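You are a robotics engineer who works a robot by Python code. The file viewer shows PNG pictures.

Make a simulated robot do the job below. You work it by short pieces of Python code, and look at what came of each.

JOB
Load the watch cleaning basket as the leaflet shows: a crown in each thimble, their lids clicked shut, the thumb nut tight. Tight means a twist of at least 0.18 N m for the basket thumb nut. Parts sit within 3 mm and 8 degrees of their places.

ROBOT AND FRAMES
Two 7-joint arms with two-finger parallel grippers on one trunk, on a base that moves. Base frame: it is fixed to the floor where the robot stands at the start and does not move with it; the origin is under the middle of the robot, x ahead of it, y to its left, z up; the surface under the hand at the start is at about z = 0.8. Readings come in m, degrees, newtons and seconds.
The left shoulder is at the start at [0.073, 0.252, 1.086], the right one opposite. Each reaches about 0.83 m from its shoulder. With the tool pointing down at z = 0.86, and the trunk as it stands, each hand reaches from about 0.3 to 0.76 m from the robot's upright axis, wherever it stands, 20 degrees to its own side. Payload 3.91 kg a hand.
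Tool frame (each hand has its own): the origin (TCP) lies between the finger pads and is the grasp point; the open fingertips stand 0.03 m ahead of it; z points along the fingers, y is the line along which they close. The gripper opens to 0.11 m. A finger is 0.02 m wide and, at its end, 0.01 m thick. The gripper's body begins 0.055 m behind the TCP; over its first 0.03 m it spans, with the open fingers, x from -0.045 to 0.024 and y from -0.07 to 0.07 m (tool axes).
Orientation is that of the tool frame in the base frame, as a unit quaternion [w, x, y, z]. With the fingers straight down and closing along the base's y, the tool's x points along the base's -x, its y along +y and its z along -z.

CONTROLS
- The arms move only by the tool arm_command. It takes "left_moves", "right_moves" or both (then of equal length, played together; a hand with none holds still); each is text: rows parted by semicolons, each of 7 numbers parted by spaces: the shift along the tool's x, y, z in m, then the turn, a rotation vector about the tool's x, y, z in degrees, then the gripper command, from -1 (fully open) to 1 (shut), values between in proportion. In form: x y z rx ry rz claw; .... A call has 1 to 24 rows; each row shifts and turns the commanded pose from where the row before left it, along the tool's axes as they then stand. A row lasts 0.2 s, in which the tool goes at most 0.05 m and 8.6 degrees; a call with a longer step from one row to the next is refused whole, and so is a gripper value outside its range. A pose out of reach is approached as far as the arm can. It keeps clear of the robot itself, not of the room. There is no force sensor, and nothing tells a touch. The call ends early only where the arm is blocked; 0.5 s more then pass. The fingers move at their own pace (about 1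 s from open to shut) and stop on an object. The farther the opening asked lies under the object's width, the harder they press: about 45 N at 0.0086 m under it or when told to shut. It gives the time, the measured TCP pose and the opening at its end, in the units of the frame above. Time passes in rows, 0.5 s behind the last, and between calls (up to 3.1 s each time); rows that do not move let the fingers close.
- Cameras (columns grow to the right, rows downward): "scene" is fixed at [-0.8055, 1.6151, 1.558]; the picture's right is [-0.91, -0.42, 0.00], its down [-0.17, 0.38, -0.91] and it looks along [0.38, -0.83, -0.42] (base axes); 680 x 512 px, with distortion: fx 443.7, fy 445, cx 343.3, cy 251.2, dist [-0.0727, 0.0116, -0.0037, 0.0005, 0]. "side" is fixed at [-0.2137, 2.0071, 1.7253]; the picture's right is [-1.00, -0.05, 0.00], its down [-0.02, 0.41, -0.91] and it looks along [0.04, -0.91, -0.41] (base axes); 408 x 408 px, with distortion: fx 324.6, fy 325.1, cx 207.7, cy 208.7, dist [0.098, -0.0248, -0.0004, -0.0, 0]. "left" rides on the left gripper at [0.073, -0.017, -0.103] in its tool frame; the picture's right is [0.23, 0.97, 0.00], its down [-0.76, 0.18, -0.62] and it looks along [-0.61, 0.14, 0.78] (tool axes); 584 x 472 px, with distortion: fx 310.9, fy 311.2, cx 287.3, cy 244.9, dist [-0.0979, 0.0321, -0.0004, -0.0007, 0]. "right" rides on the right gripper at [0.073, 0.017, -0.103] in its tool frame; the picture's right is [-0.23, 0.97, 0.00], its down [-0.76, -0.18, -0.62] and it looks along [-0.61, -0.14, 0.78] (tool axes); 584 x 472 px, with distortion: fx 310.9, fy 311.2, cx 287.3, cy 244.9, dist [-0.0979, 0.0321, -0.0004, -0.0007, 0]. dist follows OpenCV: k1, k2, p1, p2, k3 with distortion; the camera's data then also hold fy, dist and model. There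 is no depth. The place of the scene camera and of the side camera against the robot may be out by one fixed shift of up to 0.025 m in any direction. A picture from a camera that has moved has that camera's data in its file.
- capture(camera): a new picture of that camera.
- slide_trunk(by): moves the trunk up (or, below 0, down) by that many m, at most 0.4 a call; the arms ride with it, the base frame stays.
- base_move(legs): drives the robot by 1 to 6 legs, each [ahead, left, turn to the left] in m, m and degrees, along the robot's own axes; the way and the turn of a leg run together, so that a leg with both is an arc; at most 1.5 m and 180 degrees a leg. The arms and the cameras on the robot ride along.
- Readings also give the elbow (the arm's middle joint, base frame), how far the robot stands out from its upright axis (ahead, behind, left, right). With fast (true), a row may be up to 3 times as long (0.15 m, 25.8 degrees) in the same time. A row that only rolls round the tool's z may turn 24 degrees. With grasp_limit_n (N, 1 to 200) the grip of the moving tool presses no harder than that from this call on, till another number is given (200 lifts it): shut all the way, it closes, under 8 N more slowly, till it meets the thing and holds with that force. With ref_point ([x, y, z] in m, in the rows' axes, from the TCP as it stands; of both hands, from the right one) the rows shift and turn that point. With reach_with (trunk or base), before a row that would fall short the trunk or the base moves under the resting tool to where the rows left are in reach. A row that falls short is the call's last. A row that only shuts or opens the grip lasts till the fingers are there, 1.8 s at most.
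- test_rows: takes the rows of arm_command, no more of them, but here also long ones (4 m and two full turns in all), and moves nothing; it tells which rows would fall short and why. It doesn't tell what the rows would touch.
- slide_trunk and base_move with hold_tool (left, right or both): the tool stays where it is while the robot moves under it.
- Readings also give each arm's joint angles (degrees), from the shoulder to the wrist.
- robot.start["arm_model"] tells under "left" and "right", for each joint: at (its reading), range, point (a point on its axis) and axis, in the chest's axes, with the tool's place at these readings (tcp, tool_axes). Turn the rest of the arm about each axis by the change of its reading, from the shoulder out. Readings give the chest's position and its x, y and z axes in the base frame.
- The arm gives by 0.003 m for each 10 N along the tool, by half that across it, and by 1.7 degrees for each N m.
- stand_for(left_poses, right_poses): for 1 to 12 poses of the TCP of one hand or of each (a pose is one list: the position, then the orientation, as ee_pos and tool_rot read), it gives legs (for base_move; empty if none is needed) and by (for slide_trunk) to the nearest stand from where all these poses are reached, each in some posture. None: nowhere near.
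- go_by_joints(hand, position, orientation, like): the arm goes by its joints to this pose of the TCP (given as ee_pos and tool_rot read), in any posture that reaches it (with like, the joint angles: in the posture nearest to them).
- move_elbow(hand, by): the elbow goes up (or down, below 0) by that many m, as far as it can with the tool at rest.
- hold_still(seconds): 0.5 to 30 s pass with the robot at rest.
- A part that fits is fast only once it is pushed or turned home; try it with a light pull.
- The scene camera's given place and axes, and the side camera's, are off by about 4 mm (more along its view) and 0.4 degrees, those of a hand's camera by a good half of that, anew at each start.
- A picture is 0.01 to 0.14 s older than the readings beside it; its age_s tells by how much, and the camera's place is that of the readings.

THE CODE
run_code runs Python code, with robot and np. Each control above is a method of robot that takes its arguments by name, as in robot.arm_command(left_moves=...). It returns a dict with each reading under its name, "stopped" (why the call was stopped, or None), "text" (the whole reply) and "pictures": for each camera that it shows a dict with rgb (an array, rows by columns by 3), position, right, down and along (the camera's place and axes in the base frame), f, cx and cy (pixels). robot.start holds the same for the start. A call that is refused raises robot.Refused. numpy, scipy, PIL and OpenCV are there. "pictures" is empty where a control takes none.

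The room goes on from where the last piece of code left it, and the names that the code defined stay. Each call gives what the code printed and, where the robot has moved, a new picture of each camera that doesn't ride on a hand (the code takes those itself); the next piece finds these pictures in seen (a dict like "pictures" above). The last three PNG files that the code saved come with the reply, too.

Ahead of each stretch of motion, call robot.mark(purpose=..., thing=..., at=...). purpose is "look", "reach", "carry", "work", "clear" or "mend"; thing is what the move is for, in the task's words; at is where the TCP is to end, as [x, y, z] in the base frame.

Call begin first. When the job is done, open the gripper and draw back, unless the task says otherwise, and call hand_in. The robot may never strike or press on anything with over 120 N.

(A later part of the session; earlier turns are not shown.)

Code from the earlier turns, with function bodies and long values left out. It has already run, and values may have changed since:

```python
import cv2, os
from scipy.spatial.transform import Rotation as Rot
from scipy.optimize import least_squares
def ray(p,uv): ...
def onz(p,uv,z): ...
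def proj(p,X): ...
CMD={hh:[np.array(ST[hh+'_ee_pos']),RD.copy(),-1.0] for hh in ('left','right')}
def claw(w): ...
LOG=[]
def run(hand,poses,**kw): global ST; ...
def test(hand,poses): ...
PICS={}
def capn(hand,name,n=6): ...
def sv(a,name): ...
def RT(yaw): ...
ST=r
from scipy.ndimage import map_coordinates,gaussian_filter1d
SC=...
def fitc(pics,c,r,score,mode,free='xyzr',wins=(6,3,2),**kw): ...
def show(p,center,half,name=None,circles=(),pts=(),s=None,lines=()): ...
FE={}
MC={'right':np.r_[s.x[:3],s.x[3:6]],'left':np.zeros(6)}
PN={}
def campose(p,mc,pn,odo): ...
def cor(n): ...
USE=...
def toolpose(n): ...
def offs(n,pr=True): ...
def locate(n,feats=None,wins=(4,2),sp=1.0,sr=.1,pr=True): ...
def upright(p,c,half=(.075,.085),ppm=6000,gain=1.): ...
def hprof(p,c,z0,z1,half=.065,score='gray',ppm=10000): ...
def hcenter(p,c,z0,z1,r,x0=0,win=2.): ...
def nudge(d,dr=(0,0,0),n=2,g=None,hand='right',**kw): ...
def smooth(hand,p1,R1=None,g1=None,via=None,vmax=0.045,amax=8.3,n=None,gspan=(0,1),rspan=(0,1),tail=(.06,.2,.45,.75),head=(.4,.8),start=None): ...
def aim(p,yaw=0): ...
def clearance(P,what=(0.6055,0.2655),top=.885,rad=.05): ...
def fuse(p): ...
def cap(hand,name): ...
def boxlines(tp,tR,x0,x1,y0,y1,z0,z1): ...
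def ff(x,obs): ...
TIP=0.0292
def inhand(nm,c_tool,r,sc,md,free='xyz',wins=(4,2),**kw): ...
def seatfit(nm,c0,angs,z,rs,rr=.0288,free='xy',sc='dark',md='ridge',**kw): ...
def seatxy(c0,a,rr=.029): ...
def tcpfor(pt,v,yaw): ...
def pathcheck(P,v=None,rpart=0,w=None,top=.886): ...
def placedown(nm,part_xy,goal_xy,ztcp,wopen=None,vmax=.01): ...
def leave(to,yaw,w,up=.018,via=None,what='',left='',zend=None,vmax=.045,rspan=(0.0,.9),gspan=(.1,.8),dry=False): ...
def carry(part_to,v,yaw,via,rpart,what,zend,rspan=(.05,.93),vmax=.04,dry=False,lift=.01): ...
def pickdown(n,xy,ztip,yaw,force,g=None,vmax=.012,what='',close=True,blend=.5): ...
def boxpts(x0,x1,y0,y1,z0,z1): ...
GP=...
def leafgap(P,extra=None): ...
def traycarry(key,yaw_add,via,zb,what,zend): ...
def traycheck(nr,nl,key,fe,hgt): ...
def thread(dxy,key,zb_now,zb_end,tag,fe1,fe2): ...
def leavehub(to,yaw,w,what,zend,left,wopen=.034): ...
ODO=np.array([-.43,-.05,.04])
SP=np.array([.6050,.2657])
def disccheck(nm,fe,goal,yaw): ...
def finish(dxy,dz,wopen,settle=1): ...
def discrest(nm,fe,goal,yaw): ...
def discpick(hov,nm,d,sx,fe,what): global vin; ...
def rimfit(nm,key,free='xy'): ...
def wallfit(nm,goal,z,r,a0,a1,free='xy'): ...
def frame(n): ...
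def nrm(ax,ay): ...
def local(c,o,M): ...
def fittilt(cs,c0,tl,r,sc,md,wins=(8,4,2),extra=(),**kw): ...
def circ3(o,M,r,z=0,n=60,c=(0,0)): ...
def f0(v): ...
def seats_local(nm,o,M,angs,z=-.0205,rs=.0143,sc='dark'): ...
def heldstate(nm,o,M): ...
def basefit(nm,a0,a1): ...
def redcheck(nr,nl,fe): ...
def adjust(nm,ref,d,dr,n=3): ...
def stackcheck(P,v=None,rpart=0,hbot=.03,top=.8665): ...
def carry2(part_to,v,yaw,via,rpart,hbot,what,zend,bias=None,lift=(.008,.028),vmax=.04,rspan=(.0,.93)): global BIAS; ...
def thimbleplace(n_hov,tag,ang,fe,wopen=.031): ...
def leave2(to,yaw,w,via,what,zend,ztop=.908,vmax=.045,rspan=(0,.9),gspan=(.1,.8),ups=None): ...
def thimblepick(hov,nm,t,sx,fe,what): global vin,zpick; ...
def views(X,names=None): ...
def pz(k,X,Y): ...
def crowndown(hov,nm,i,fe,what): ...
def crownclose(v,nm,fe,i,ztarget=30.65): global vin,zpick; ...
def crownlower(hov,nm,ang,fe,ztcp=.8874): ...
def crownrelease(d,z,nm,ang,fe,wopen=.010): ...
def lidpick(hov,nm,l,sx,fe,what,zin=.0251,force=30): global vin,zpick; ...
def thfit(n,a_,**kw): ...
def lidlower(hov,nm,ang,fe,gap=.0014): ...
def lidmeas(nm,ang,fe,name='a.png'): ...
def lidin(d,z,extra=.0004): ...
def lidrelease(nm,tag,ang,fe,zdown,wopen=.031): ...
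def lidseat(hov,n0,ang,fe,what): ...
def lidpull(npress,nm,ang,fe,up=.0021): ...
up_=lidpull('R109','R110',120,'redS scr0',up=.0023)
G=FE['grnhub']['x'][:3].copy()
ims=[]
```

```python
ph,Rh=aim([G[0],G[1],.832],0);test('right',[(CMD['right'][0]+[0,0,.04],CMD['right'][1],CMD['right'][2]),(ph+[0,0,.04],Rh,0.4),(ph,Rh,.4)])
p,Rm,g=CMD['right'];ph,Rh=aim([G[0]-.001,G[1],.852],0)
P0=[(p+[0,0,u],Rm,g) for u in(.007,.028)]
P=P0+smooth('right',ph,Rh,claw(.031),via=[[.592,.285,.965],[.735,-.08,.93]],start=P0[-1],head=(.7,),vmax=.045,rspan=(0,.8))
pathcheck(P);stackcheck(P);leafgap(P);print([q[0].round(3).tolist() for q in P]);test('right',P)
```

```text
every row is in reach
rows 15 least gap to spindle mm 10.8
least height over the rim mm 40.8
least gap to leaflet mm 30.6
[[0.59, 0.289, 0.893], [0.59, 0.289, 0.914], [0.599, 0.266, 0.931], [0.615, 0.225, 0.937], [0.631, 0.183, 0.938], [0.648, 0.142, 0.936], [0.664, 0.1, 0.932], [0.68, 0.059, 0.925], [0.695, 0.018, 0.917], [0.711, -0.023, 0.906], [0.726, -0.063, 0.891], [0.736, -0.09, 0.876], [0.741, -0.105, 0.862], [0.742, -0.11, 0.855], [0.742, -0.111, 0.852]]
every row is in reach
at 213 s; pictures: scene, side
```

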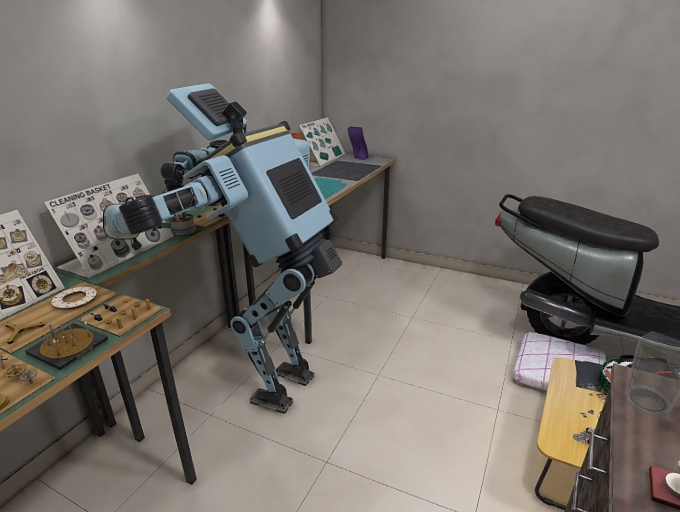

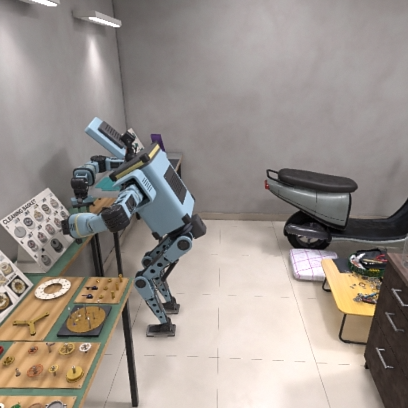

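```python
robot.mark(purpose='reach',thing='green cover',at=[.7438,-.1099,.832])
r=run('right',P)
capn('right','R112',4);locate('R112','grn grnhub scr2 scr3',wins=(5,3,2))
show(cor('R112'),(292,236),236,'a.png',s=2,circles=[FE['grn']['x'],FE['grnhub']['x'],np.r_[G,.0108]])
```

```text
right t=216.3 pos [ 0.7436 -0.1096  0.8512] err mm [ 1.3  1.  -1.3] rot err [ 0.28  0.11 -0.15] w 0.0313 stopped None q [118.0, 48.4, -93.4, 90.7, -91.9, 84.7, -137.4]
R112 pn [-0.42  0.36 -0.36  0.06 -0.08 -0.34] sd [0.22 0.25 0.13 0.09 0.08 0.04] {'grn': (54, 0.09), 'grnhub': (24, 0.26), 'scr3': (24, 0.17)}
R112 tool [ 0.7427 -0.1094  0.8512] minus cmd [ 0.41  1.24 -1.26] rot [ 0.09  0.08 -0.61] minus ee [-0.93  0.21  0.04]
at 216 s; pictures: scene, side, a.png
```

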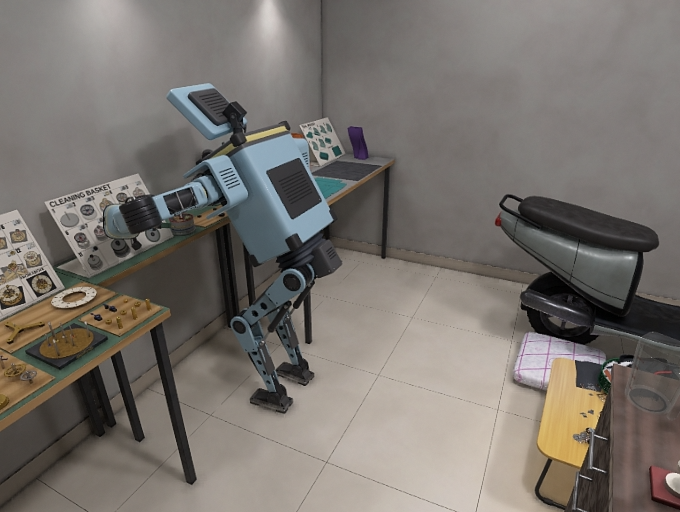

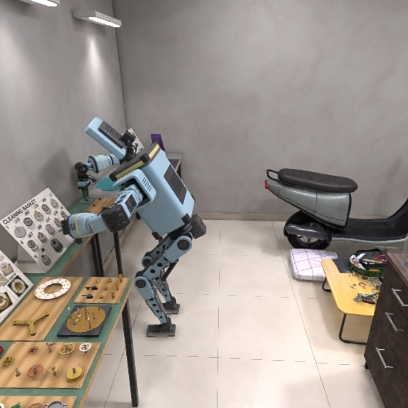

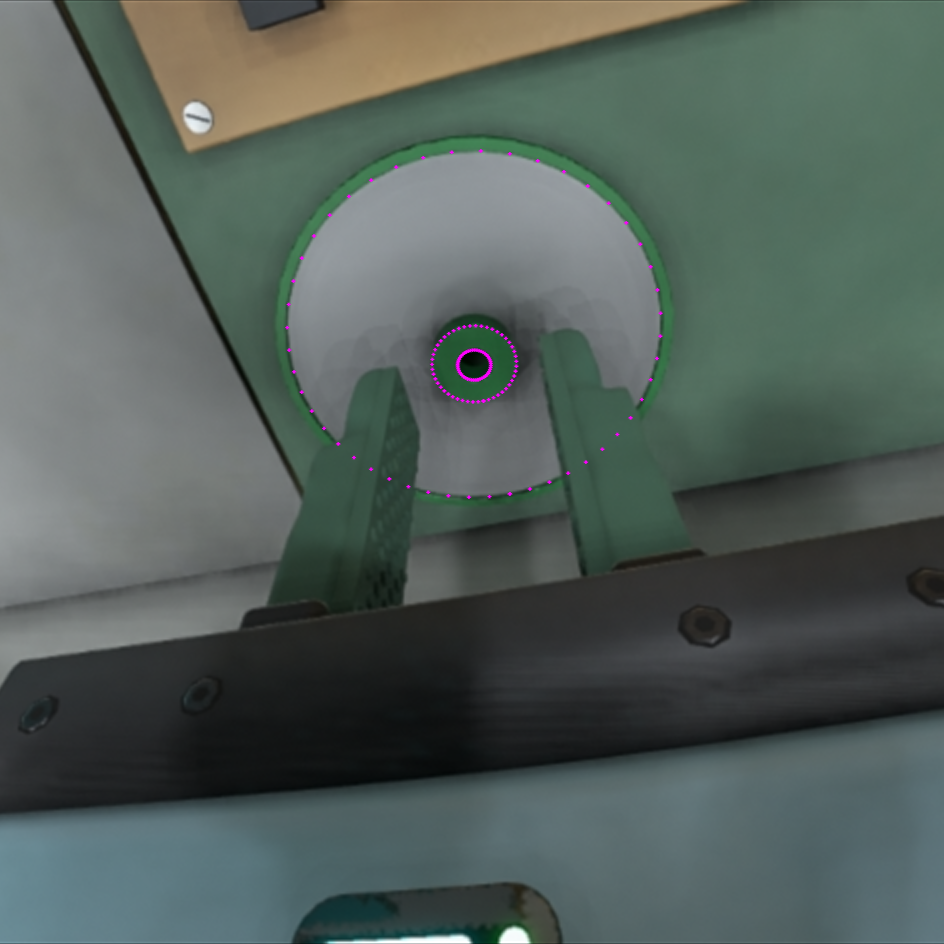

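```python
r=pickdown('R112',G[:2],.8318-TIP,0,40,what='green cover',close=False,blend=.2,vmax=.01)
capn('right','R113',3);locate('R113','grn grnhub scr3');tp,tR=toolpose('R113');v=tR.T@(G-tp);print('hub top in tool',(v*1000).round(2))
zin=.0243;p,Rm,g=CMD['right'];d=np.r_[-v[0] if abs(v[0])>.0015 else 0,v[1] if abs(v[1])>.0008 else 0,zin-v[2] if abs(zin-v[2])>.0006 else 0]
P=[(p+d,Rm,g)]*2 if np.abs(d).max()>0 else []
r=run('right',P+[(p+d,Rm,1.0)],grasp_limit_n=40)
capn('right','R114',4);locate('R114','grn scr3');tpick,Rpick=toolpose('R114')
f=FE['grn'];x,vin,E=inhand('R114',Rpick.T@(f['x'][:3]-tpick),f['x'][3],f['sc'],f['md'],free='xyz')
xb,vb,Eb=inhand('R114',Rpick.T@(G-tpick),.00425,'max','in',free='xy',n=24)
show(cor('R114'),(292,170),150,'a.png',s=3,circles=[x,xb])
```

```text
right t=217.2 pos [ 0.7437 -0.1084  0.8304] err mm [ 0.4  2.7 -2.5] rot err [ 0.07 -0.08 -0.04] w 0.0313 stopped None q [116.1, 47.9, -93.9, 89.7, -93.1, 82.6, -138.3]
R113 pn [-0.01  0.18  0.19  0.05 -0.11 -0.34] sd [0.18 0.22 0.12 0.09 0.08 0.04] {'grn': (54, 0.13), 'grnhub': (24, 0.31), 'scr3': (24, 0.29)}
R113 tool [ 0.7442 -0.1097  0.8311] minus cmd [ 0.91  1.37 -1.78] rot [ 0.17 -0.05 -0.32] minus ee [ 0.54 -1.29  0.73]
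hub top in tool [ 0.52 -0.28 23.66]
right t=218.6 pos [ 0.7447 -0.1099  0.8336] err mm [1.4 1.2 0.1] rot err [ 0.07 -0.08 -0.04] w 0.0192 stopped None q [116.1, 48.0, -93.8, 89.6, -93.0, 82.7, -138.5]
R114 pn [ 0.41 -0.03 -1.08  0.07 -0.   -0.18] sd [0.2  0.24 0.13 0.09 0.08 0.05] {'grn': (53, 0.22), 'scr3': (24, 0.32)}
R114 tool [ 0.7445 -0.11    0.8322] minus cmd [ 1.18  1.07 -1.35] rot [ 0.22  0.06 -0.13] minus ee [-0.18 -0.09 -1.4 ]
R114 part [ 0.7436 -0.11    0.8007  0.0492] pts 53 rms 0.17 in tool mm [ 0.9  -0.05 31.46]
R114 part [ 0.7436 -0.11    0.8075  0.0043] pts 18 rms 0.14 in tool mm [ 0.95 -0.11 24.73]
at 219 s; pictures: scene, side, a.png
```

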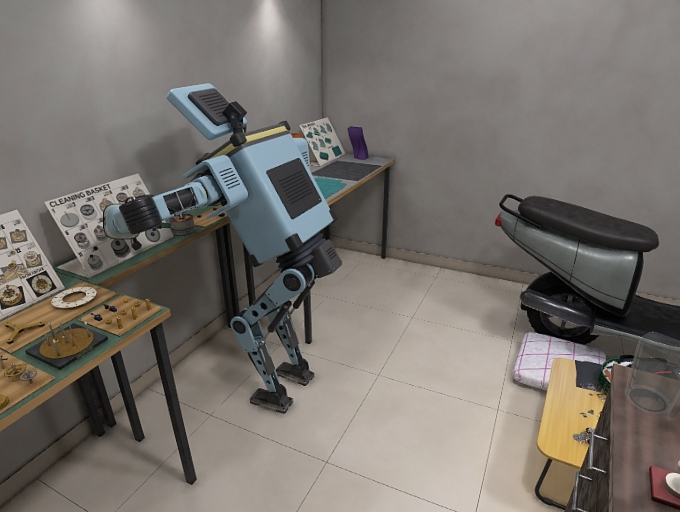

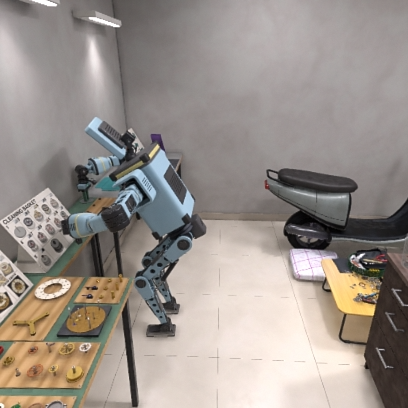

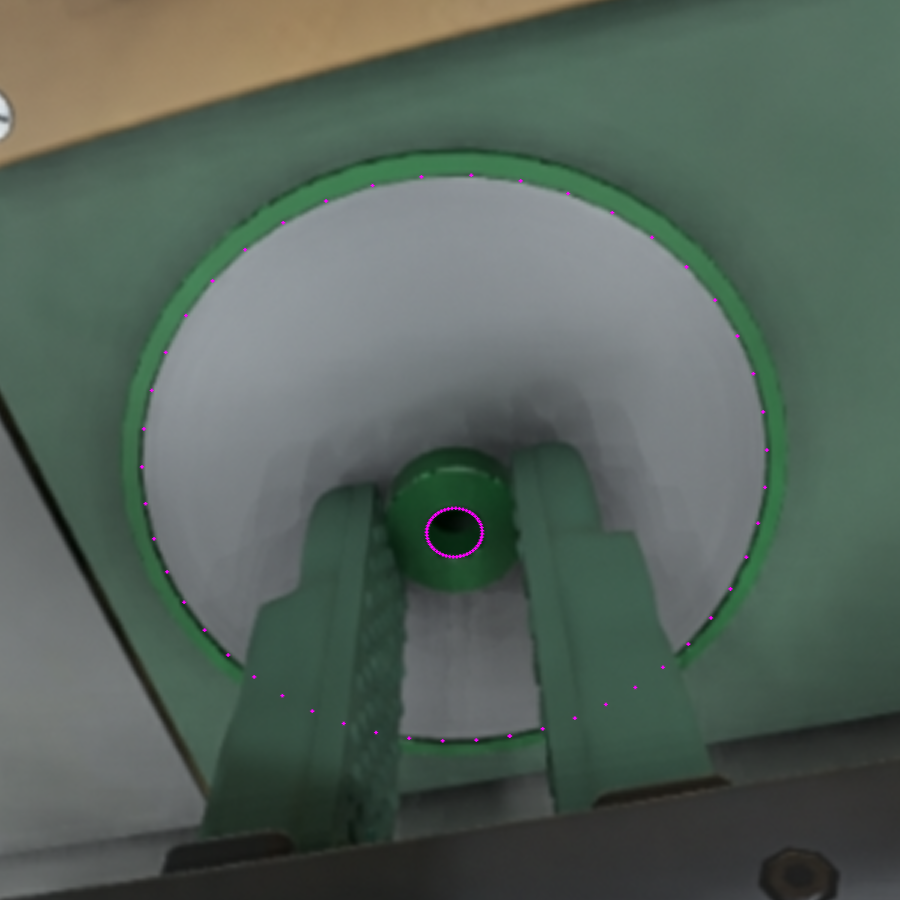

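```python
p0=CMD['right'][0].copy()
r=traycarry('grn',0,[p0+[0,0,.10],[.63,.19,.945],[.605,.265,.94]],.8895,'green cover',.898)
capn('right','R115',4);capn('left','L115',5);print(r['right_width'])
show(cor('R115'),(292,236),236,'a.png',s=2);sv(upright(cor('L115'),[SP[0],SP[1],.875],(.07,.04),8000)[0],'b.png')
```

```text
height over spindle when near [0.019 0.017 0.014 0.009 0.006 0.004]
least gap to leaflet mm 25.9
[[0.743, -0.111, 0.842], [0.741, -0.105, 0.861], [0.732, -0.081, 0.884], [0.721, -0.052, 0.899], [0.709, -0.021, 0.909], [0.698, 0.011, 0.917], [0.686, 0.043, 0.924], [0.674, 0.076, 0.928], [0.662, 0.108, 0.932], [0.65, 0.141, 0.934], [0.638, 0.173, 0.936], [0.626, 0.206, 0.936], [0.616, 0.234, 0.934], [0.609, 0.253, 0.931], [0.606, 0.262, 0.926], [0.605, 0.265, 0.923], [0.605, 0.265, 0.922]]
right t=222.3 pos [0.6054 0.2636 0.9203] err mm [ 0.  -1.2 -1.4] rot err [ 0.28  0.23 -0.01] w 0.0192 stopped None q [124.9, 1.8, -90.6, 93.5, -85.4, 89.0, -88.7]
0.0192
at 222 s; pictures: scene, side, a.png, b.png
```

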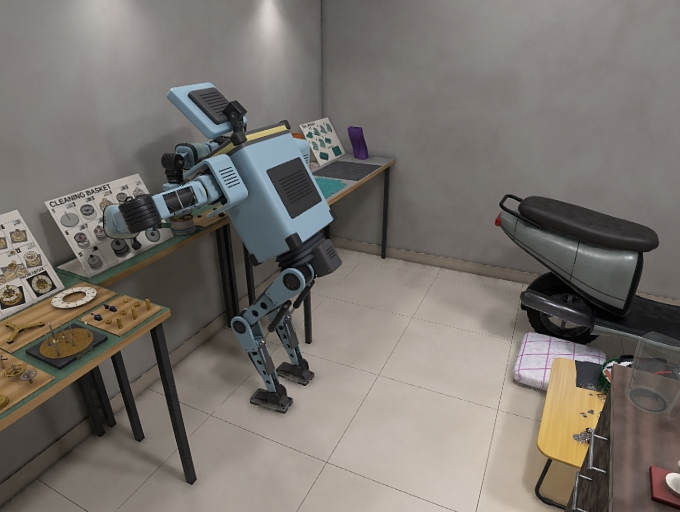

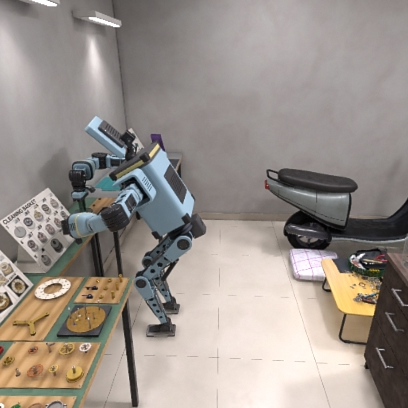

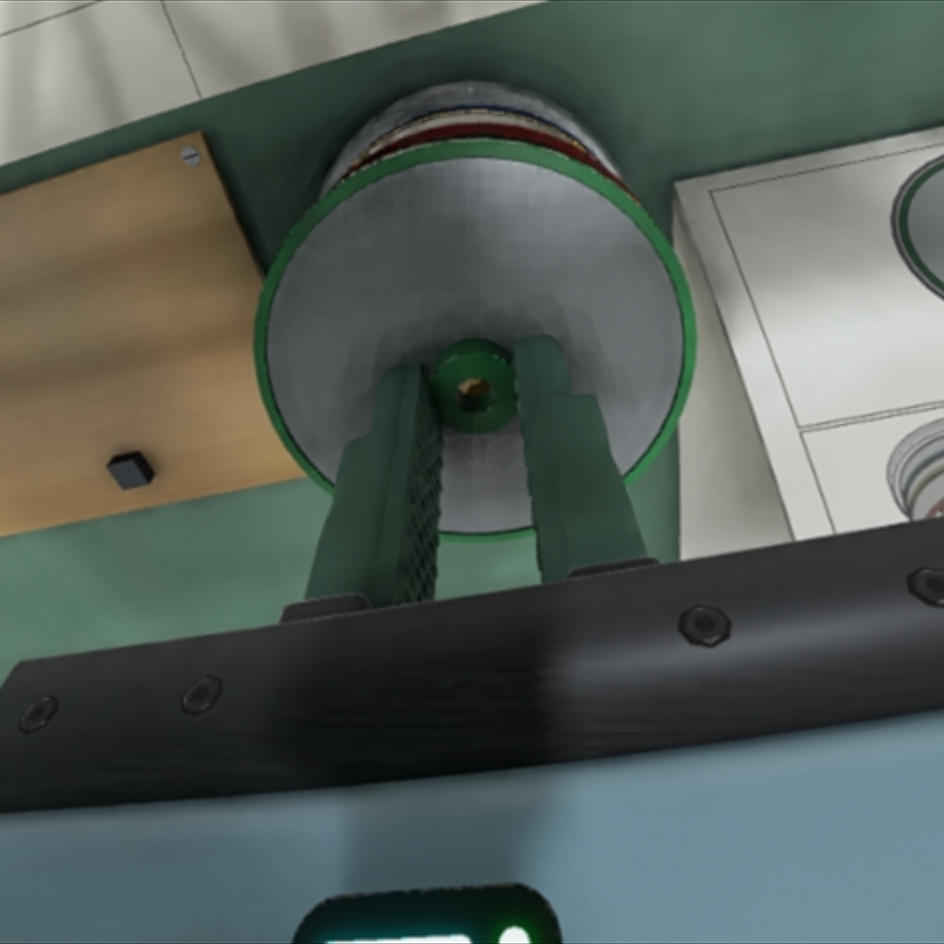

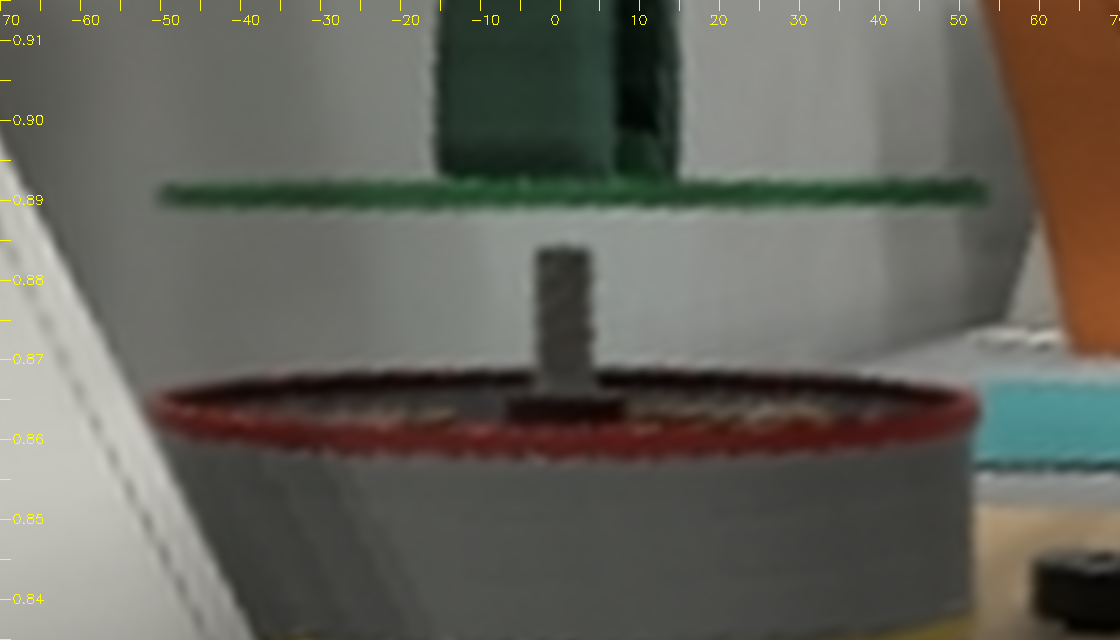

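```python
print({n:USE[n] for n in('R6','R7','R27','R28','R53','R54','R55') if n in USE},FE['base'],FE['redS'])
def covercheck(nr,nl,fe):
    locate(nr,fe,wins=(5,3,2));f=FE['grn'];t,v,_=inhand(nr,vin,f['x'][3],f['sc'],f['md']);tp,tR=toolpose(nr)
    tilt=Rot.from_matrix(tR@Rpick.T).as_rotvec(degrees=True);print('tilt',tilt.round(2),'minus spindle mm',((t[:2]-SP)*1000).round(2),'z',t[2].round(4))
    cl=cor(nl);a=hcenter(cl,SP,.871,.882,3.7);b=hcenter(cl,SP,t[2]+.0002,t[2]+.0018,52.,x0=1,win=3);_,_,e=hprof(cl,SP,.87,.88)
    print('side view: spindle',*a,'cover',*b,'| side offset',round(b[0]-a[0],2),'right camera along the same',round((t[:2]-SP)@e[:2]*1000,2),'e',e.round(2));return t,b[0]-a[0],e
for fe in('scr0','scr0 base','scr0 blueS'):
    t,so,e=covercheck('R115','L115',fe)
cl=cor('L115');print('red rim in side view',hcenter(cl,SP,.8632,.8648,52.,win=3))
a=show(cor('R115'),(292,80),100,None,s=5,circles=[FE[k]['x'] for k in('redS','blueS','base','yelS')]);sv(a[150:650]*1.5,'a.png')
```

```text
{'R6': ['red', 'grn', 'scr0', 'thim0', 'thim1', 'lid0', 'ring1'], 'R7': ['red', 'grn', 'scr0', 'thim0', 'thim1', 'lid0', 'ring1'], 'R27': ['red', 'grn', 'scr0', 'thim0', 'thim1', 'lid0'], 'R28': ['red', 'grn', 'scr0', 'thim0', 'thim1', 'lid0'], 'R53': ['scr0', 'yelS', 'thim1', 'lid1', 'thim2'], 'R54': ['scr0', 'yelS', 'thim1', 'lid1', 'thim2'], 'R55': ['scr0', 'yelS', 'thim1', 'lid1']} {'x': array([0.605 , 0.2659, 0.8111, 0.0549]), 'sc': 'R', 'md': 'out', 'rk': 'base', 'zk': 'base', 'ck': 'base', 'kw': {}} {'x': array([0.6052, 0.266 , 0.8648, 0.0507]), 'sc': 'red', 'md': 'band', 'rk': 'rim', 'zk': 'redS', 'ck': 'redS', 'kw': {}}
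R115 pn [-0.04 -0.15  0.15 -0.01  0.   -0.  ] sd [0.39 0.51 0.88 0.09 0.09 0.1 ] {'scr0': (24, 0.03)}
R115 tool [0.6061 0.2639 0.9209] minus cmd [ 0.7  -0.87 -0.77] rot [0.3  0.1  0.01] minus ee [0.7  0.29 0.63]
R115 part [0.6051 0.2641 0.8894 0.0492] pts 54 rms 0.22 in tool mm [ 0.84 -0.02 31.53]
tilt [0.22 0.2  0.11] minus spindle mm [ 0.13 -1.64] z 0.8894
side view: spindle 0.5 3.5 7.95 8.18 cover 1.6 51.9 3.36 2.79 | side offset 1.1 right camera along the same 0.39 e [-0.95 -0.31  0.  ]
R115 pn [-0.2   1.26  3.21 -0.02  0.01  0.01] sd [0.37 0.39 0.38 0.09 0.09 0.08] {'scr0': (24, 0.06), 'base': (25, 1.01)}
R115 tool [0.6059 0.2653 0.924 ] minus cmd [0.52 0.53 2.29] rot [0.28 0.11 0.02] minus ee [0.52 1.69 3.69]
R115 part [0.6049 0.2654 0.8925 0.0492] pts 54 rms 0.22 in tool mm [ 0.84 -0.03 31.53]
tilt [0.2  0.21 0.12] minus spindle mm [-0.05 -0.26] z 0.8925
side view: spindle 0.5 3.5 7.95 8.18 cover -1.8 52.1 0.2 0.74 | side offset -2.3 right camera along the same 0.13 e [-0.95 -0.31  0.  ]
R115 pn [ 0.71 -0.7  -0.83  0.03  0.04 -0.29] sd [0.32 0.36 0.42 0.09 0.09 0.05] {'scr0': (24, 0.04), 'blueS': (6, 0.13)}
R115 tool [0.6067 0.263  0.9199] minus cmd [ 1.31 -1.71 -1.81] rot [ 0.34  0.14 -0.29] minus ee [ 1.3  -0.56 -0.41]
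R115 part [0.6057 0.2632 0.8884 0.0492] pts 53 rms 0.24 in tool mm [ 0.85 -0.02 31.52]
tilt [ 0.26  0.24 -0.19] minus spindle mm [ 0.71 -2.45] z 0.8884
side view: spindle 0.5 3.5 7.95 8.18 cover 1.55 51.95 2.24 1.59 | side offset 1.05 right camera along the same 0.09 e [-0.95 -0.31  0.  ]
red rim in side view (np.float64(-0.1), np.float64(52.7), np.float32(8.52), np.float32(6.88))
at 222 s; pictures: a.png
```

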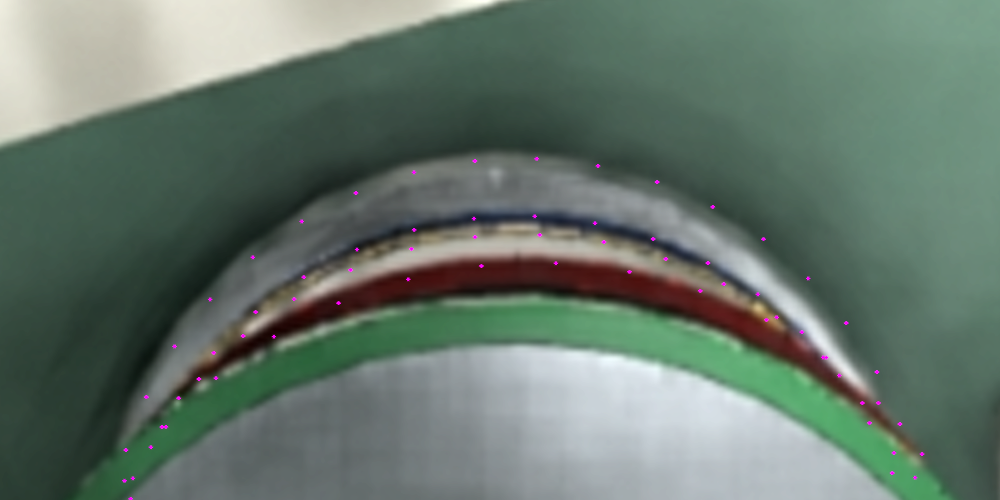

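```python
for n in('R6','R7','R8','R27','R28','R48','R49','R73','R90','R115'): print(n,toolpose(n)[0].round(4))
def onplane(p,uv,P0,nrm):
    d=ray(p,uv);o=np.array(p['position']);return o+d*((P0-o)@nrm)/(d@nrm)
LP0=np.array([.592,.4,.8065]);LN=np.array([1,0,-.6])/np.hypot(1,.6);LU=np.array([0,1.,0]);LV=np.array([.6,0,1])/np.hypot(1,.6)
def patch(p,X,U,V,half=.008,N=81):
    g=np.linspace(-half,half,N);Q=X+g[None,:,None]*U+g[:,None,None]*V;uv=proj(p,Q.reshape(-1,3)).reshape(N,N,2)
    im=map_coordinates(np.asarray(p['rgb'],float).mean(2),[uv[...,1],uv[...,0]],order=3,mode='nearest').astype(np.float32);return (im-im.mean())/im.std()
def match(pref,pnew,X,U,V,half=.008,N=81):
    a=patch(pref,X,U,V,half,N);Y=X.copy()
    for it in range(3):
        b=patch(pnew,Y,U,V,half,N);M=np.eye(2,3,dtype=np.float32)
        cc,M=cv2.findTransformECC(a,b,M,cv2.MOTION_TRANSLATION,(3,100,1e-6),None,5)
        Y=Y+(M[0,2]*U+M[1,2]*V)*2*half/(N-1)
    return proj(pnew,Y)[0],cc
locate('R115','scr0',pr=False);p=cor('R115')
LM={'lcorner':(onplane(p,(411,95),LP0,LN),LU,LV),'ljunc':(onplane(p,(457,214),LP0,LN),LU,LV),
    'bcorner':(onz(p,(157,66),.8043),np.array([1.,0,0]),np.array([0,1.,0])),'scr0':(FE['scr0']['x'][:3].copy(),np.array([1.,0,0]),np.array([0,1.,0]))}
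def relocate(n,refs,keys=None,sp=1.5,sr=.1,half=.006,pr=True):
    out=[];p0=PICS[n];p0['name']=n
    for ref in refs:
        obs=[]
        for k in keys or LM:
            X,U,V=LM[k]
            try: uv,cc=match(cor(ref),cor(n),X,U,V,half)
            except cv2.error: continue
            if cc>.85: obs.append((X,uv,k,cc))
        def fun(x):
            o,M=campose(p0,MC[p0['hand']],x,ODO);c_=dict(p0);c_['position']=o;c_['right'],c_['down'],c_['along']=M[:,0],M[:,1],M[:,2]
            return np.concatenate([(proj(c_,X)[0]-uv)/.12 for X,uv,_,_ in obs]+[x/np.r_[sp,sp,sp,sr,sr,sr]])
        s=least_squares(fun,PN[n]);out.append(s.x)
        if pr: print(ref,s.x.round(2),[(k,round(cc,2)) for _,_,k,cc in obs],'res px',(s.fun[:-6]*.12).round(2))
    PN[n]=np.mean(out,0);return offs(n,pr)
relocate('R115',['R6','R7','R8','R27','R28','R49'])
f=FE['grn'];t,v,_=inhand('R115',vin,f['x'][3],f['sc'],f['md']);print((t[:2]-SP)*1000,(t[:2]-SP)@e[:2]*1000)
```

```text
R6 [0.6041 0.2687 0.9298]
R7 [0.6059 0.2637 0.9221]
R8 [0.606  0.2658 0.9215]
R27 [0.6052 0.264  0.9264]
R28 [0.6045 0.2655 0.922 ]
R48 [0.6055 0.2644 0.9278]
R49 [0.6055 0.2644 0.9278]
R73 [0.6384 0.2678 0.9063]
R90 [0.6316 0.2658 0.9071]
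R115 [0.6067 0.263  0.9199]
R6 [-0.3   0.13  0.92  0.01  0.01  0.04] [('lcorner', 0.96), ('ljunc', 0.97), ('bcorner', 0.99), ('scr0', 0.93)] res px [ 0.05 -0.01 -0.03 -0.01  0.05  0.1  -0.08 -0.08]
R7 [-0.09  0.38  0.87 -0.01 -0.01 -0.01] [('lcorner', 0.9), ('ljunc', 0.97), ('bcorner', 0.98), ('scr0', 0.95)] res px [-0.11 -0.03  0.06  0.05 -0.02  0.08  0.05 -0.11]
R8 [-0.36  0.21  0.87 -0.01  0.    0.03] [('lcorner', 0.88), ('ljunc', 0.99), ('bcorner', 0.98), ('scr0', 0.95)] res px [-0.05 -0.04  0.03  0.03  0.03  0.06 -0.01 -0.07]
R27 [-0.49  0.36  0.82 -0.05 -0.03  0.01] [('lcorner', 0.97), ('ljunc', 0.97), ('bcorner', 0.97), ('scr0', 0.93)] res px [-0.05  0.02  0.04 -0.01 -0.05  0.03  0.05 -0.05]
R28 [-0.07  0.36  0.86 -0.03 -0.02 -0.01] [('lcorner', 0.97), ('ljunc', 0.98), ('bcorner', 0.99), ('scr0', 0.95)] res px [-0.03  0.02  0.03 -0.01  0.03  0.04 -0.03 -0.05]
R49 [-0.08  0.42  0.94 -0.02 -0.02 -0.02] [('lcorner', 0.9), ('ljunc', 0.99), ('bcorner', 0.98), ('scr0', 0.97)] res px [-0.13 -0.03  0.08  0.05 -0.03  0.02  0.07 -0.06]
R115 tool [0.6059 0.2643 0.9217] minus cmd [ 0.53 -0.42 -0.01] rot [0.29 0.09 0.01] minus ee [0.53 0.74 1.39]
R115 part [0.605  0.2645 0.8902 0.0492] pts 54 rms 0.22 in tool mm [ 0.85 -0.02 31.52]
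[-0.0348 -1.2002] 0.4095726430269325
at 222 s; pictures: none, as the robot has not moved
```

```python
REFS=['R7','R8','R27','R28','R49']
def covermeas(nr,nl):
    capn('right',nr,4);capn('left',nl,5);locate(nr,'scr0',pr=False);relocate(nr,REFS,pr=False);offs(nr)
    f=FE['grn'];t,v,_=inhand(nr,vin,f['x'][3],f['sc'],f['md']);cl=cor(nl)
    a=hcenter(cl,SP,.870,min(.882,t[2]-.003),3.7) if t[2]>.875 else (0.5,);b=hcenter(cl,SP,t[2]-.0003,t[2]+.0013,52.,x0=.7,win=2.5)
    print('minus spindle mm',((t[:2]-SP)*1000).round(2),'bottom z',round(t[2]-.0009,4),'| side',round(b[0]-a[0],2),b,'right along e',round((t[:2]-SP)@e[:2]*1000,2))
    sv(upright(cl,[SP[0],SP[1],.875],(.07,.03),8000)[0],'b.png');return t,v,b[0]-a[0]
p,Rm,g=CMD['right'];d=np.array([.00035,.0013,0])
r=run('right',[(p+d+[0,0,-.001],Rm,g),(p+d+[0,0,-.003],Rm,g),(p+d+[0,0,-.0036],Rm,g)])
t,v,so=covermeas('R116','L116')
```

```text
right t=223.1 pos [0.6072 0.2656 0.9178] err mm [ 1.5 -0.5 -0.3] rot err [0.28 0.11 0.11] w 0.0192 stopped None q [124.5, 1.4, -90.9, 93.0, -85.8, 88.7, -88.8]
R116 tool [0.6067 0.2664 0.9176] minus cmd [ 0.93  0.31 -0.51] rot [0.26 0.06 0.03] minus ee [-0.52  0.76 -0.21]
R116 part [0.6057 0.2665 0.8861 0.0492] pts 54 rms 0.21 in tool mm [ 0.85 -0.03 31.52]
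minus spindle mm [0.73 0.8 ] bottom z 0.8852 | side -0.45 (np.float64(0.05), np.float64(52.15), np.float32(3.22), np.float32(2.59)) right along e -0.94
at 223 s; pictures: scene, side, b.png
```

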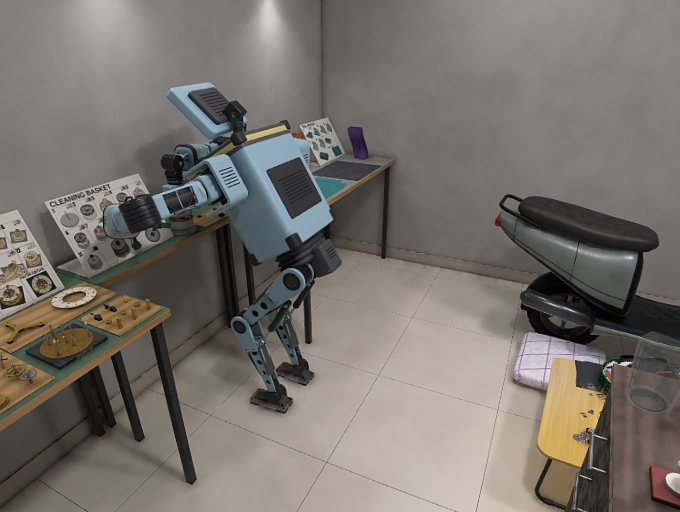

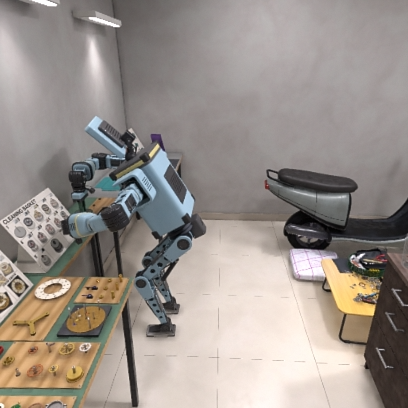

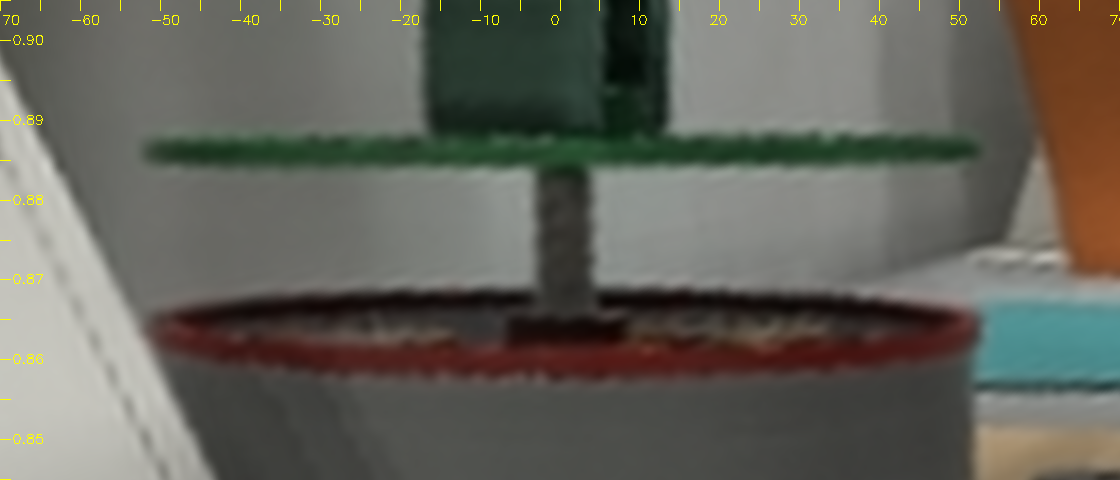

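```python
p,Rm,g=CMD['right'];d=np.array([-.00045,-.00055,0])
r=run('right',[(p+d,Rm,g),(p+d+[0,0,-.002],Rm,g),(p+d+[0,0,-.005],Rm,g)])
t,v,so=covermeas('R117','L117');dp,dr=offs('R117',False)
assert t[2]-.0009<.8815 and abs(v[2]-vin[2])<.0006,'blocked'
p1=CMD['right'][0];dd=np.r_[(SP+[.0002,.0001]-t[:2])*.6,.8655-(t[2]-.0009)]
r=run('right',smooth('right',p1+dd,via=[p1+np.r_[dd[:2],-.004]],vmax=.008,tail=(.15,.5),head=(.7,)))
t,v,so=covermeas('R118','L118');show(cor('R118'),(292,170),150,'a.png',s=3)
```

```text
right t=224.1 pos [0.6067 0.2669 0.9133] err mm [1.4 1.4 0.2] rot err [0.16 0.11 0.11] w 0.0192 stopped None q [124.1, 1.4, -91.3, 93.0, -86.2, 88.4, -88.9]
R117 tool [0.6069 0.266  0.9127] minus cmd [ 1.65  0.44 -0.36] rot [0.21 0.15 0.03] minus ee [ 0.25 -0.95 -0.56]
R117 part [0.606  0.266  0.8812 0.0492] pts 54 rms 0.24 in tool mm [ 0.85 -0.05 31.56]
minus spindle mm [0.95 0.35] bottom z 0.8803 | side -0.3 (np.float64(0.25), np.float64(52.35), np.float32(2.88), np.float32(1.69)) right along e -1.02
right t=225.0 pos [0.6067 0.2659 0.8993] err mm [1.9 0.5 1. ] rot err [ 0.05  0.11 -0.12] w 0.0192 stopped None q [122.9, 1.4, -92.4, 93.3, -87.6, 87.3, -88.5]
R118 tool [0.6063 0.2659 0.8984] minus cmd [1.49 0.54 0.1 ] rot [ 0.11  0.09 -0.05] minus ee [-0.36  0.   -0.89]
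R118 part [0.6053 0.2659 0.8669 0.0492] pts 54 rms 0.21 in tool mm [ 0.88 -0.07 31.52]
minus spindle mm [0.34 0.22] bottom z 0.866 | side -1.05 (np.float64(-0.55), np.float64(53.15), np.float32(2.56), np.float32(7.15)) right along e -0.4
at 225 s; pictures: scene, side, b.png, a.png
```

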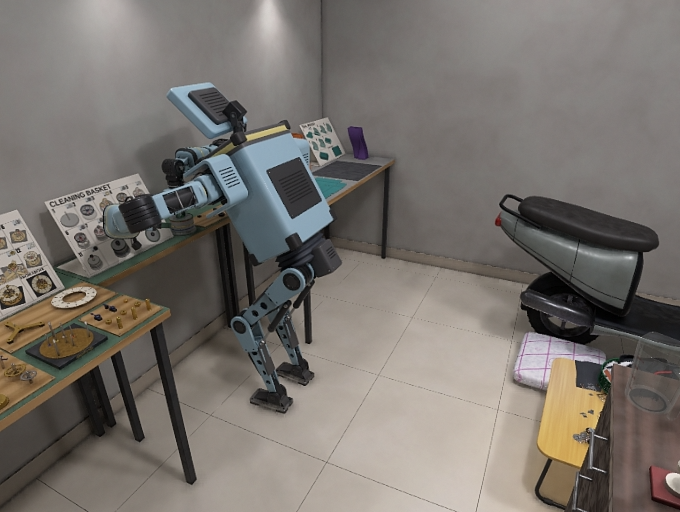

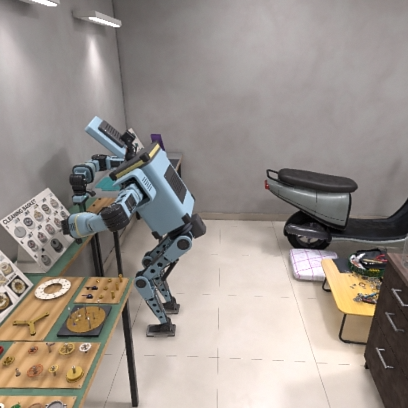

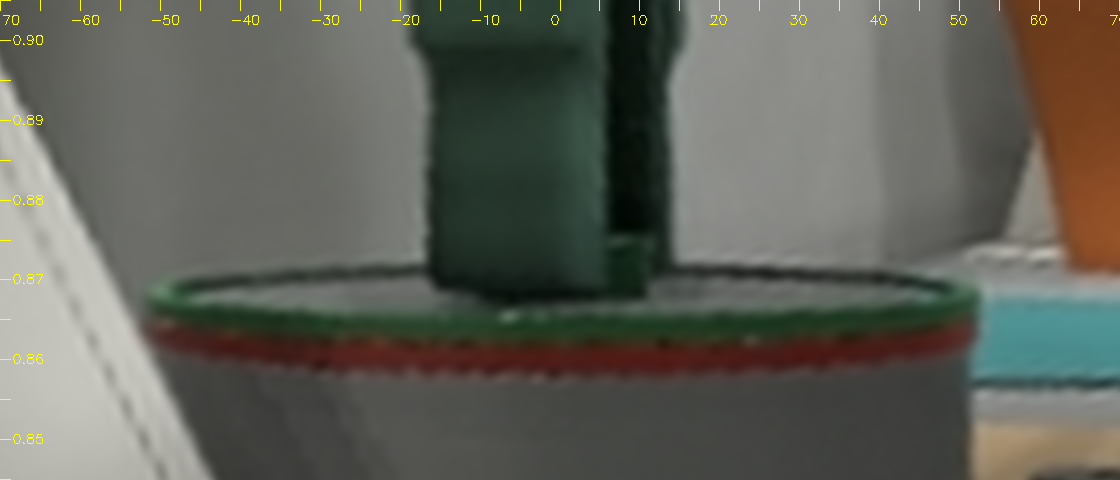

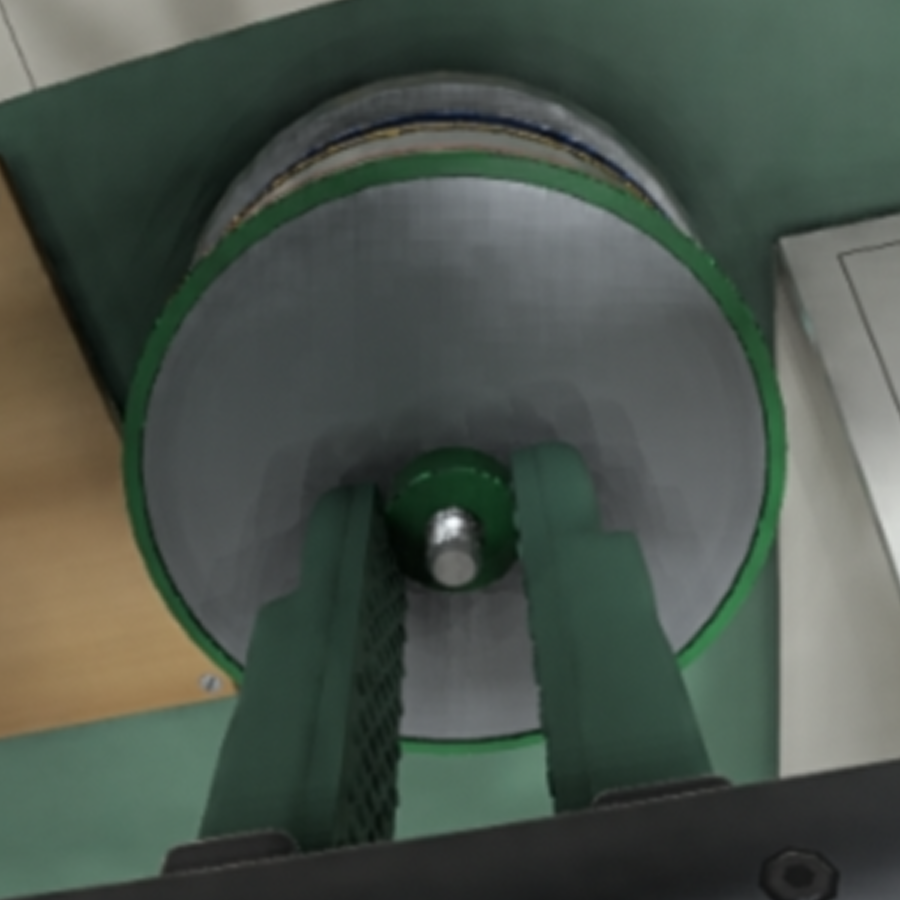

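```python
N0_=np.array([.565,.046,.817])
print([v for v in views(N0_) if v[1]<.21])
def topview(p,c,half=.022,ppm=10000,gain=2.):
    W=int(2*half*ppm)+1;g=np.linspace(-half,half,W);Q=np.array(c)+np.stack([-g[:,None]+0*g[None,:],-g[None,:]+0*g[:,None],np.zeros((W,W))],-1)
    uv=proj(p,Q.reshape(-1,3)).reshape(W,W,2).astype(np.float32);return np.clip(cv2.remap(np.asarray(p['rgb'],np.float32),uv[...,0],uv[...,1],cv2.INTER_CUBIC)*gain,0,255).astype(np.uint8)
for sc,md in(('max','in'),):
    o=fitc([cor(n) for n in('R70','R76','R88','R96','R77','R89')],N0_,.00425,sc,md,free='xyzr',wins=(8,5,3,2),n=24);print(o[0],[len(e) for e in o[1]],o[2])
NUT=o[0].copy()
ims=[topview(cor(n),NUT[:3]) for n in('R70','R76','R88','R96','R89','R97')]
sv(np.vstack([np.hstack(ims[:3]),np.hstack(ims[3:])]),'a.png')
p=cor('L118');im,_=upright(p,NUT[:3]-[0,0,.005],half=(.03,.02),ppm=12000,gain=2.);sv(im,'b.png')
```

```text
[('R58', 0.194, 41, 101, 187), ('R59', 0.176, 46, 77, 210), ('R62', 0.15, 10, 275, 76), ('R63', 0.125, 12, 267, 88), ('R66', 0.178, 34, 506, 84), ('R67', 0.157, 39, 541, 97), ('R70', 0.165, 35, 184, 199), ('R71', 0.157, 38, 180, 214), ('R72', 0.156, 38, 179, 215), ('R72b', 0.156, 38, 179, 215), ('R76', 0.157, 30, 415, 152), ('R77', 0.147, 33, 427, 161), ('R78', 0.147, 33, 425, 163), ('R88', 0.153, 28, 162, 132), ('R89', 0.139, 30, 152, 144), ('R89b', 0.139, 31, 151, 144), ('R96', 0.145, 20, 397, 77), ('R97', 0.129, 22, 408, 83), ('R97b', 0.129, 22, 407, 84)]
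[0.5661 0.0456 0.8187 0.0044] [24, 24, 24, 24, 24, 24] 0.27666813875987456
at 225 s; pictures: a.png, b.png
```

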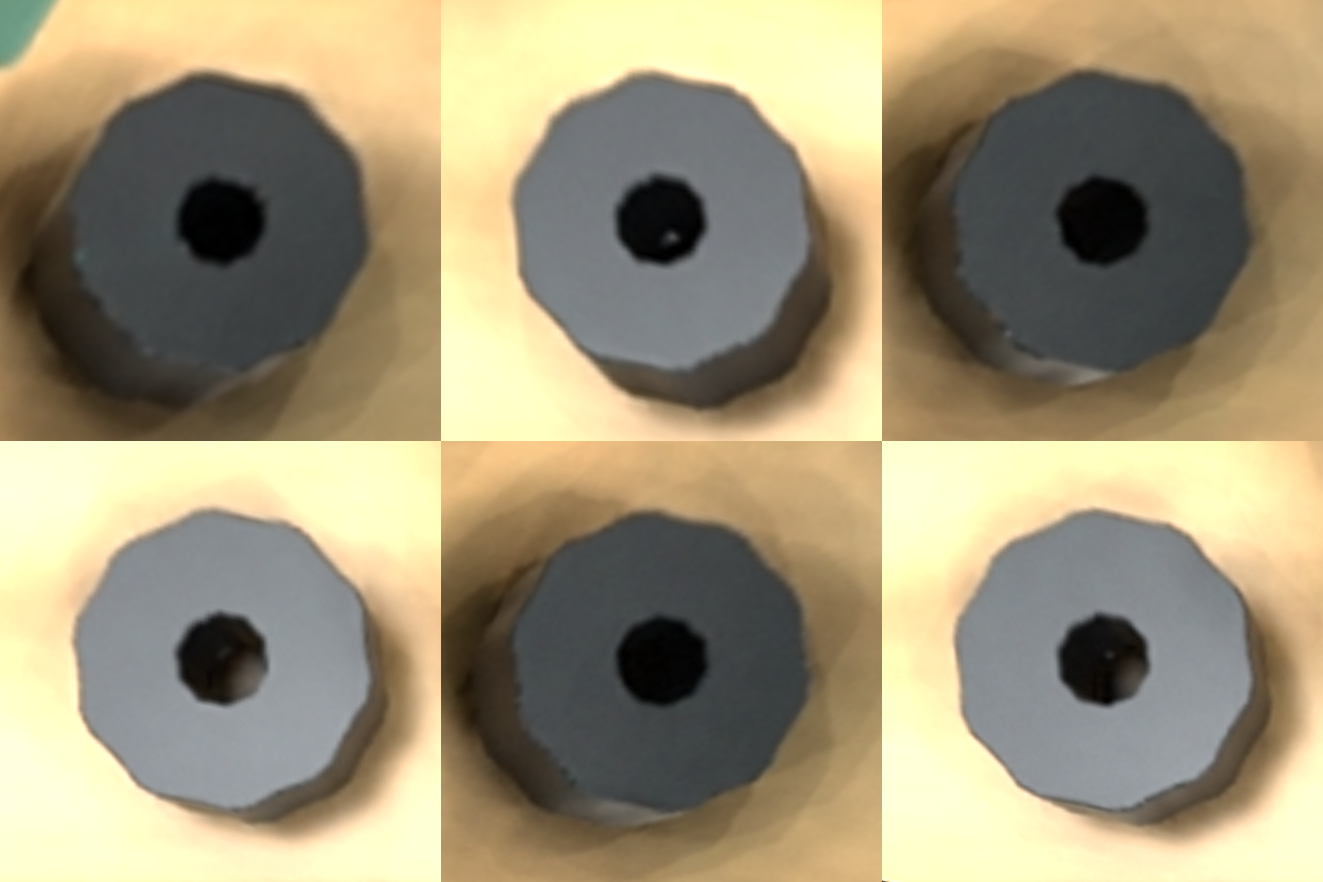

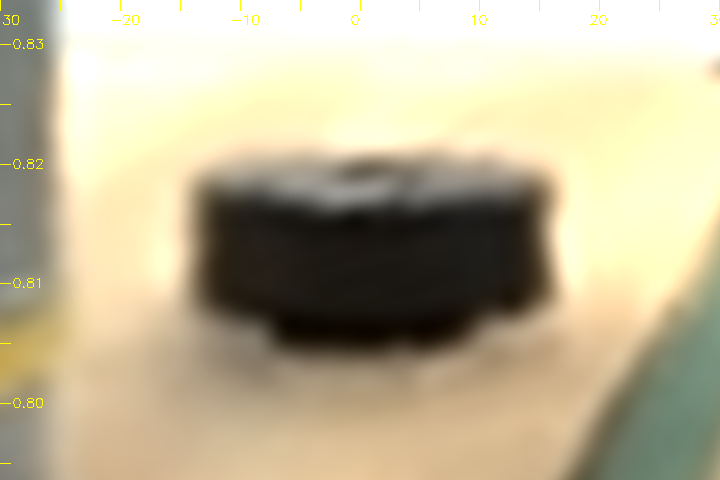

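```python
ns=['R73','R90','R95','R98','R106','R68','R118','R94']
S0=np.r_[SP,.8845]
ims=[]
for n in ns:
    im=topview(cor(n),S0,half=.008,ppm=20000,gain=1.3).copy();cv2.circle(im,(160,160),int(2.7*20),(255,0,255),1);cv2.circle(im,(160,160),int(3.75*20),(0,255,255),1);cv2.putText(im,n,(5,20),0,.6,(255,255,0),2);ims.append(im)
sv(np.vstack([np.hstack(ims[:4]),np.hstack(ims[4:])]),'a.png')
print(ST["right joints allow a turn about the tool's z of"],robot.start['arm_model']['right'] if 0 else '')
keep=CMD['right'];
for z in(.905,):
    CMD['right']=[np.r_[SP,z],RT(75),0]
    leafgap([(np.r_[SP,z],RT(y),0) for y in range(75,-250,-10)])
CMD['right']=keep
print(GP.round(3).tolist()[:60],len(GP));print(ST['left_ee_pos'],ST['right_elbow'],ST['left_elbow'])
```

```text
[260.0, -80.0] 
least gap to leaflet mm 11.8
[[-0.03, -0.062, -0.055], [-0.03, -0.062, -0.082], [-0.03, -0.062, -0.11], [-0.03, -0.031, -0.055], [-0.03, -0.031, -0.082], [-0.03, -0.031, -0.11], [-0.03, 0.0, -0.055], [-0.03, 0.0, -0.082], [-0.03, 0.0, -0.11], [-0.03, 0.031, -0.055], [-0.03, 0.031, -0.082], [-0.03, 0.031, -0.11], [-0.03, 0.062, -0.055], [-0.03, 0.062, -0.082], [-0.03, 0.062, -0.11], [-0.011, -0.062, -0.055], [-0.011, -0.062, -0.082], [-0.011, -0.062, -0.11], [-0.011, -0.031, -0.055], [-0.011, -0.031, -0.082], [-0.011, -0.031, -0.11], [-0.011, 0.0, -0.055], [-0.011, 0.0, -0.082], [-0.011, 0.0, -0.11], [-0.011, 0.031, -0.055], [-0.011, 0.031, -0.082], [-0.011, 0.031, -0.11], [-0.011, 0.062, -0.055], [-0.011, 0.062, -0.082], [-0.011, 0.062, -0.11], [0.007, -0.062, -0.055], [0.007, -0.062, -0.082], [0.007, -0.062, -0.11], [0.007, -0.031, -0.055], [0.007, -0.031, -0.082], [0.007, -0.031, -0.11], [0.007, 0.0, -0.055], [0.007, 0.0, -0.082], [0.007, 0.0, -0.11], [0.007, 0.031, -0.055], [0.007, 0.031, -0.082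], [0.007, 0.031, -0.11], [0.007, 0.062, -0.055], [0.007, 0.062, -0.082], [0.007, 0.062, -0.11], [0.026, -0.062, -0.055], [0.026, -0.062, -0.082], [0.026, -0.062, -0.11], [0.026, -0.031, -0.055], [0.026, -0.031, -0.082], [0.026, -0.031, -0.11], [0.026, 0.0, -0.055], [0.026, 0.0, -0.082], [0.026, 0.0, -0.11], [0.026, 0.031, -0.055], [0.026, 0.031, -0.082], [0.026, 0.031, -0.11], [0.026, 0.062, -0.055], [0.026, 0.062, -0.082], [0.026, 0.062, -0.11]] 168
[0.5395, 0.4831, 0.9216] [0.5851, -0.0442, 1.102] [0.2369, 0.7734, 1.1042]
at 225 s; pictures: a.png
```

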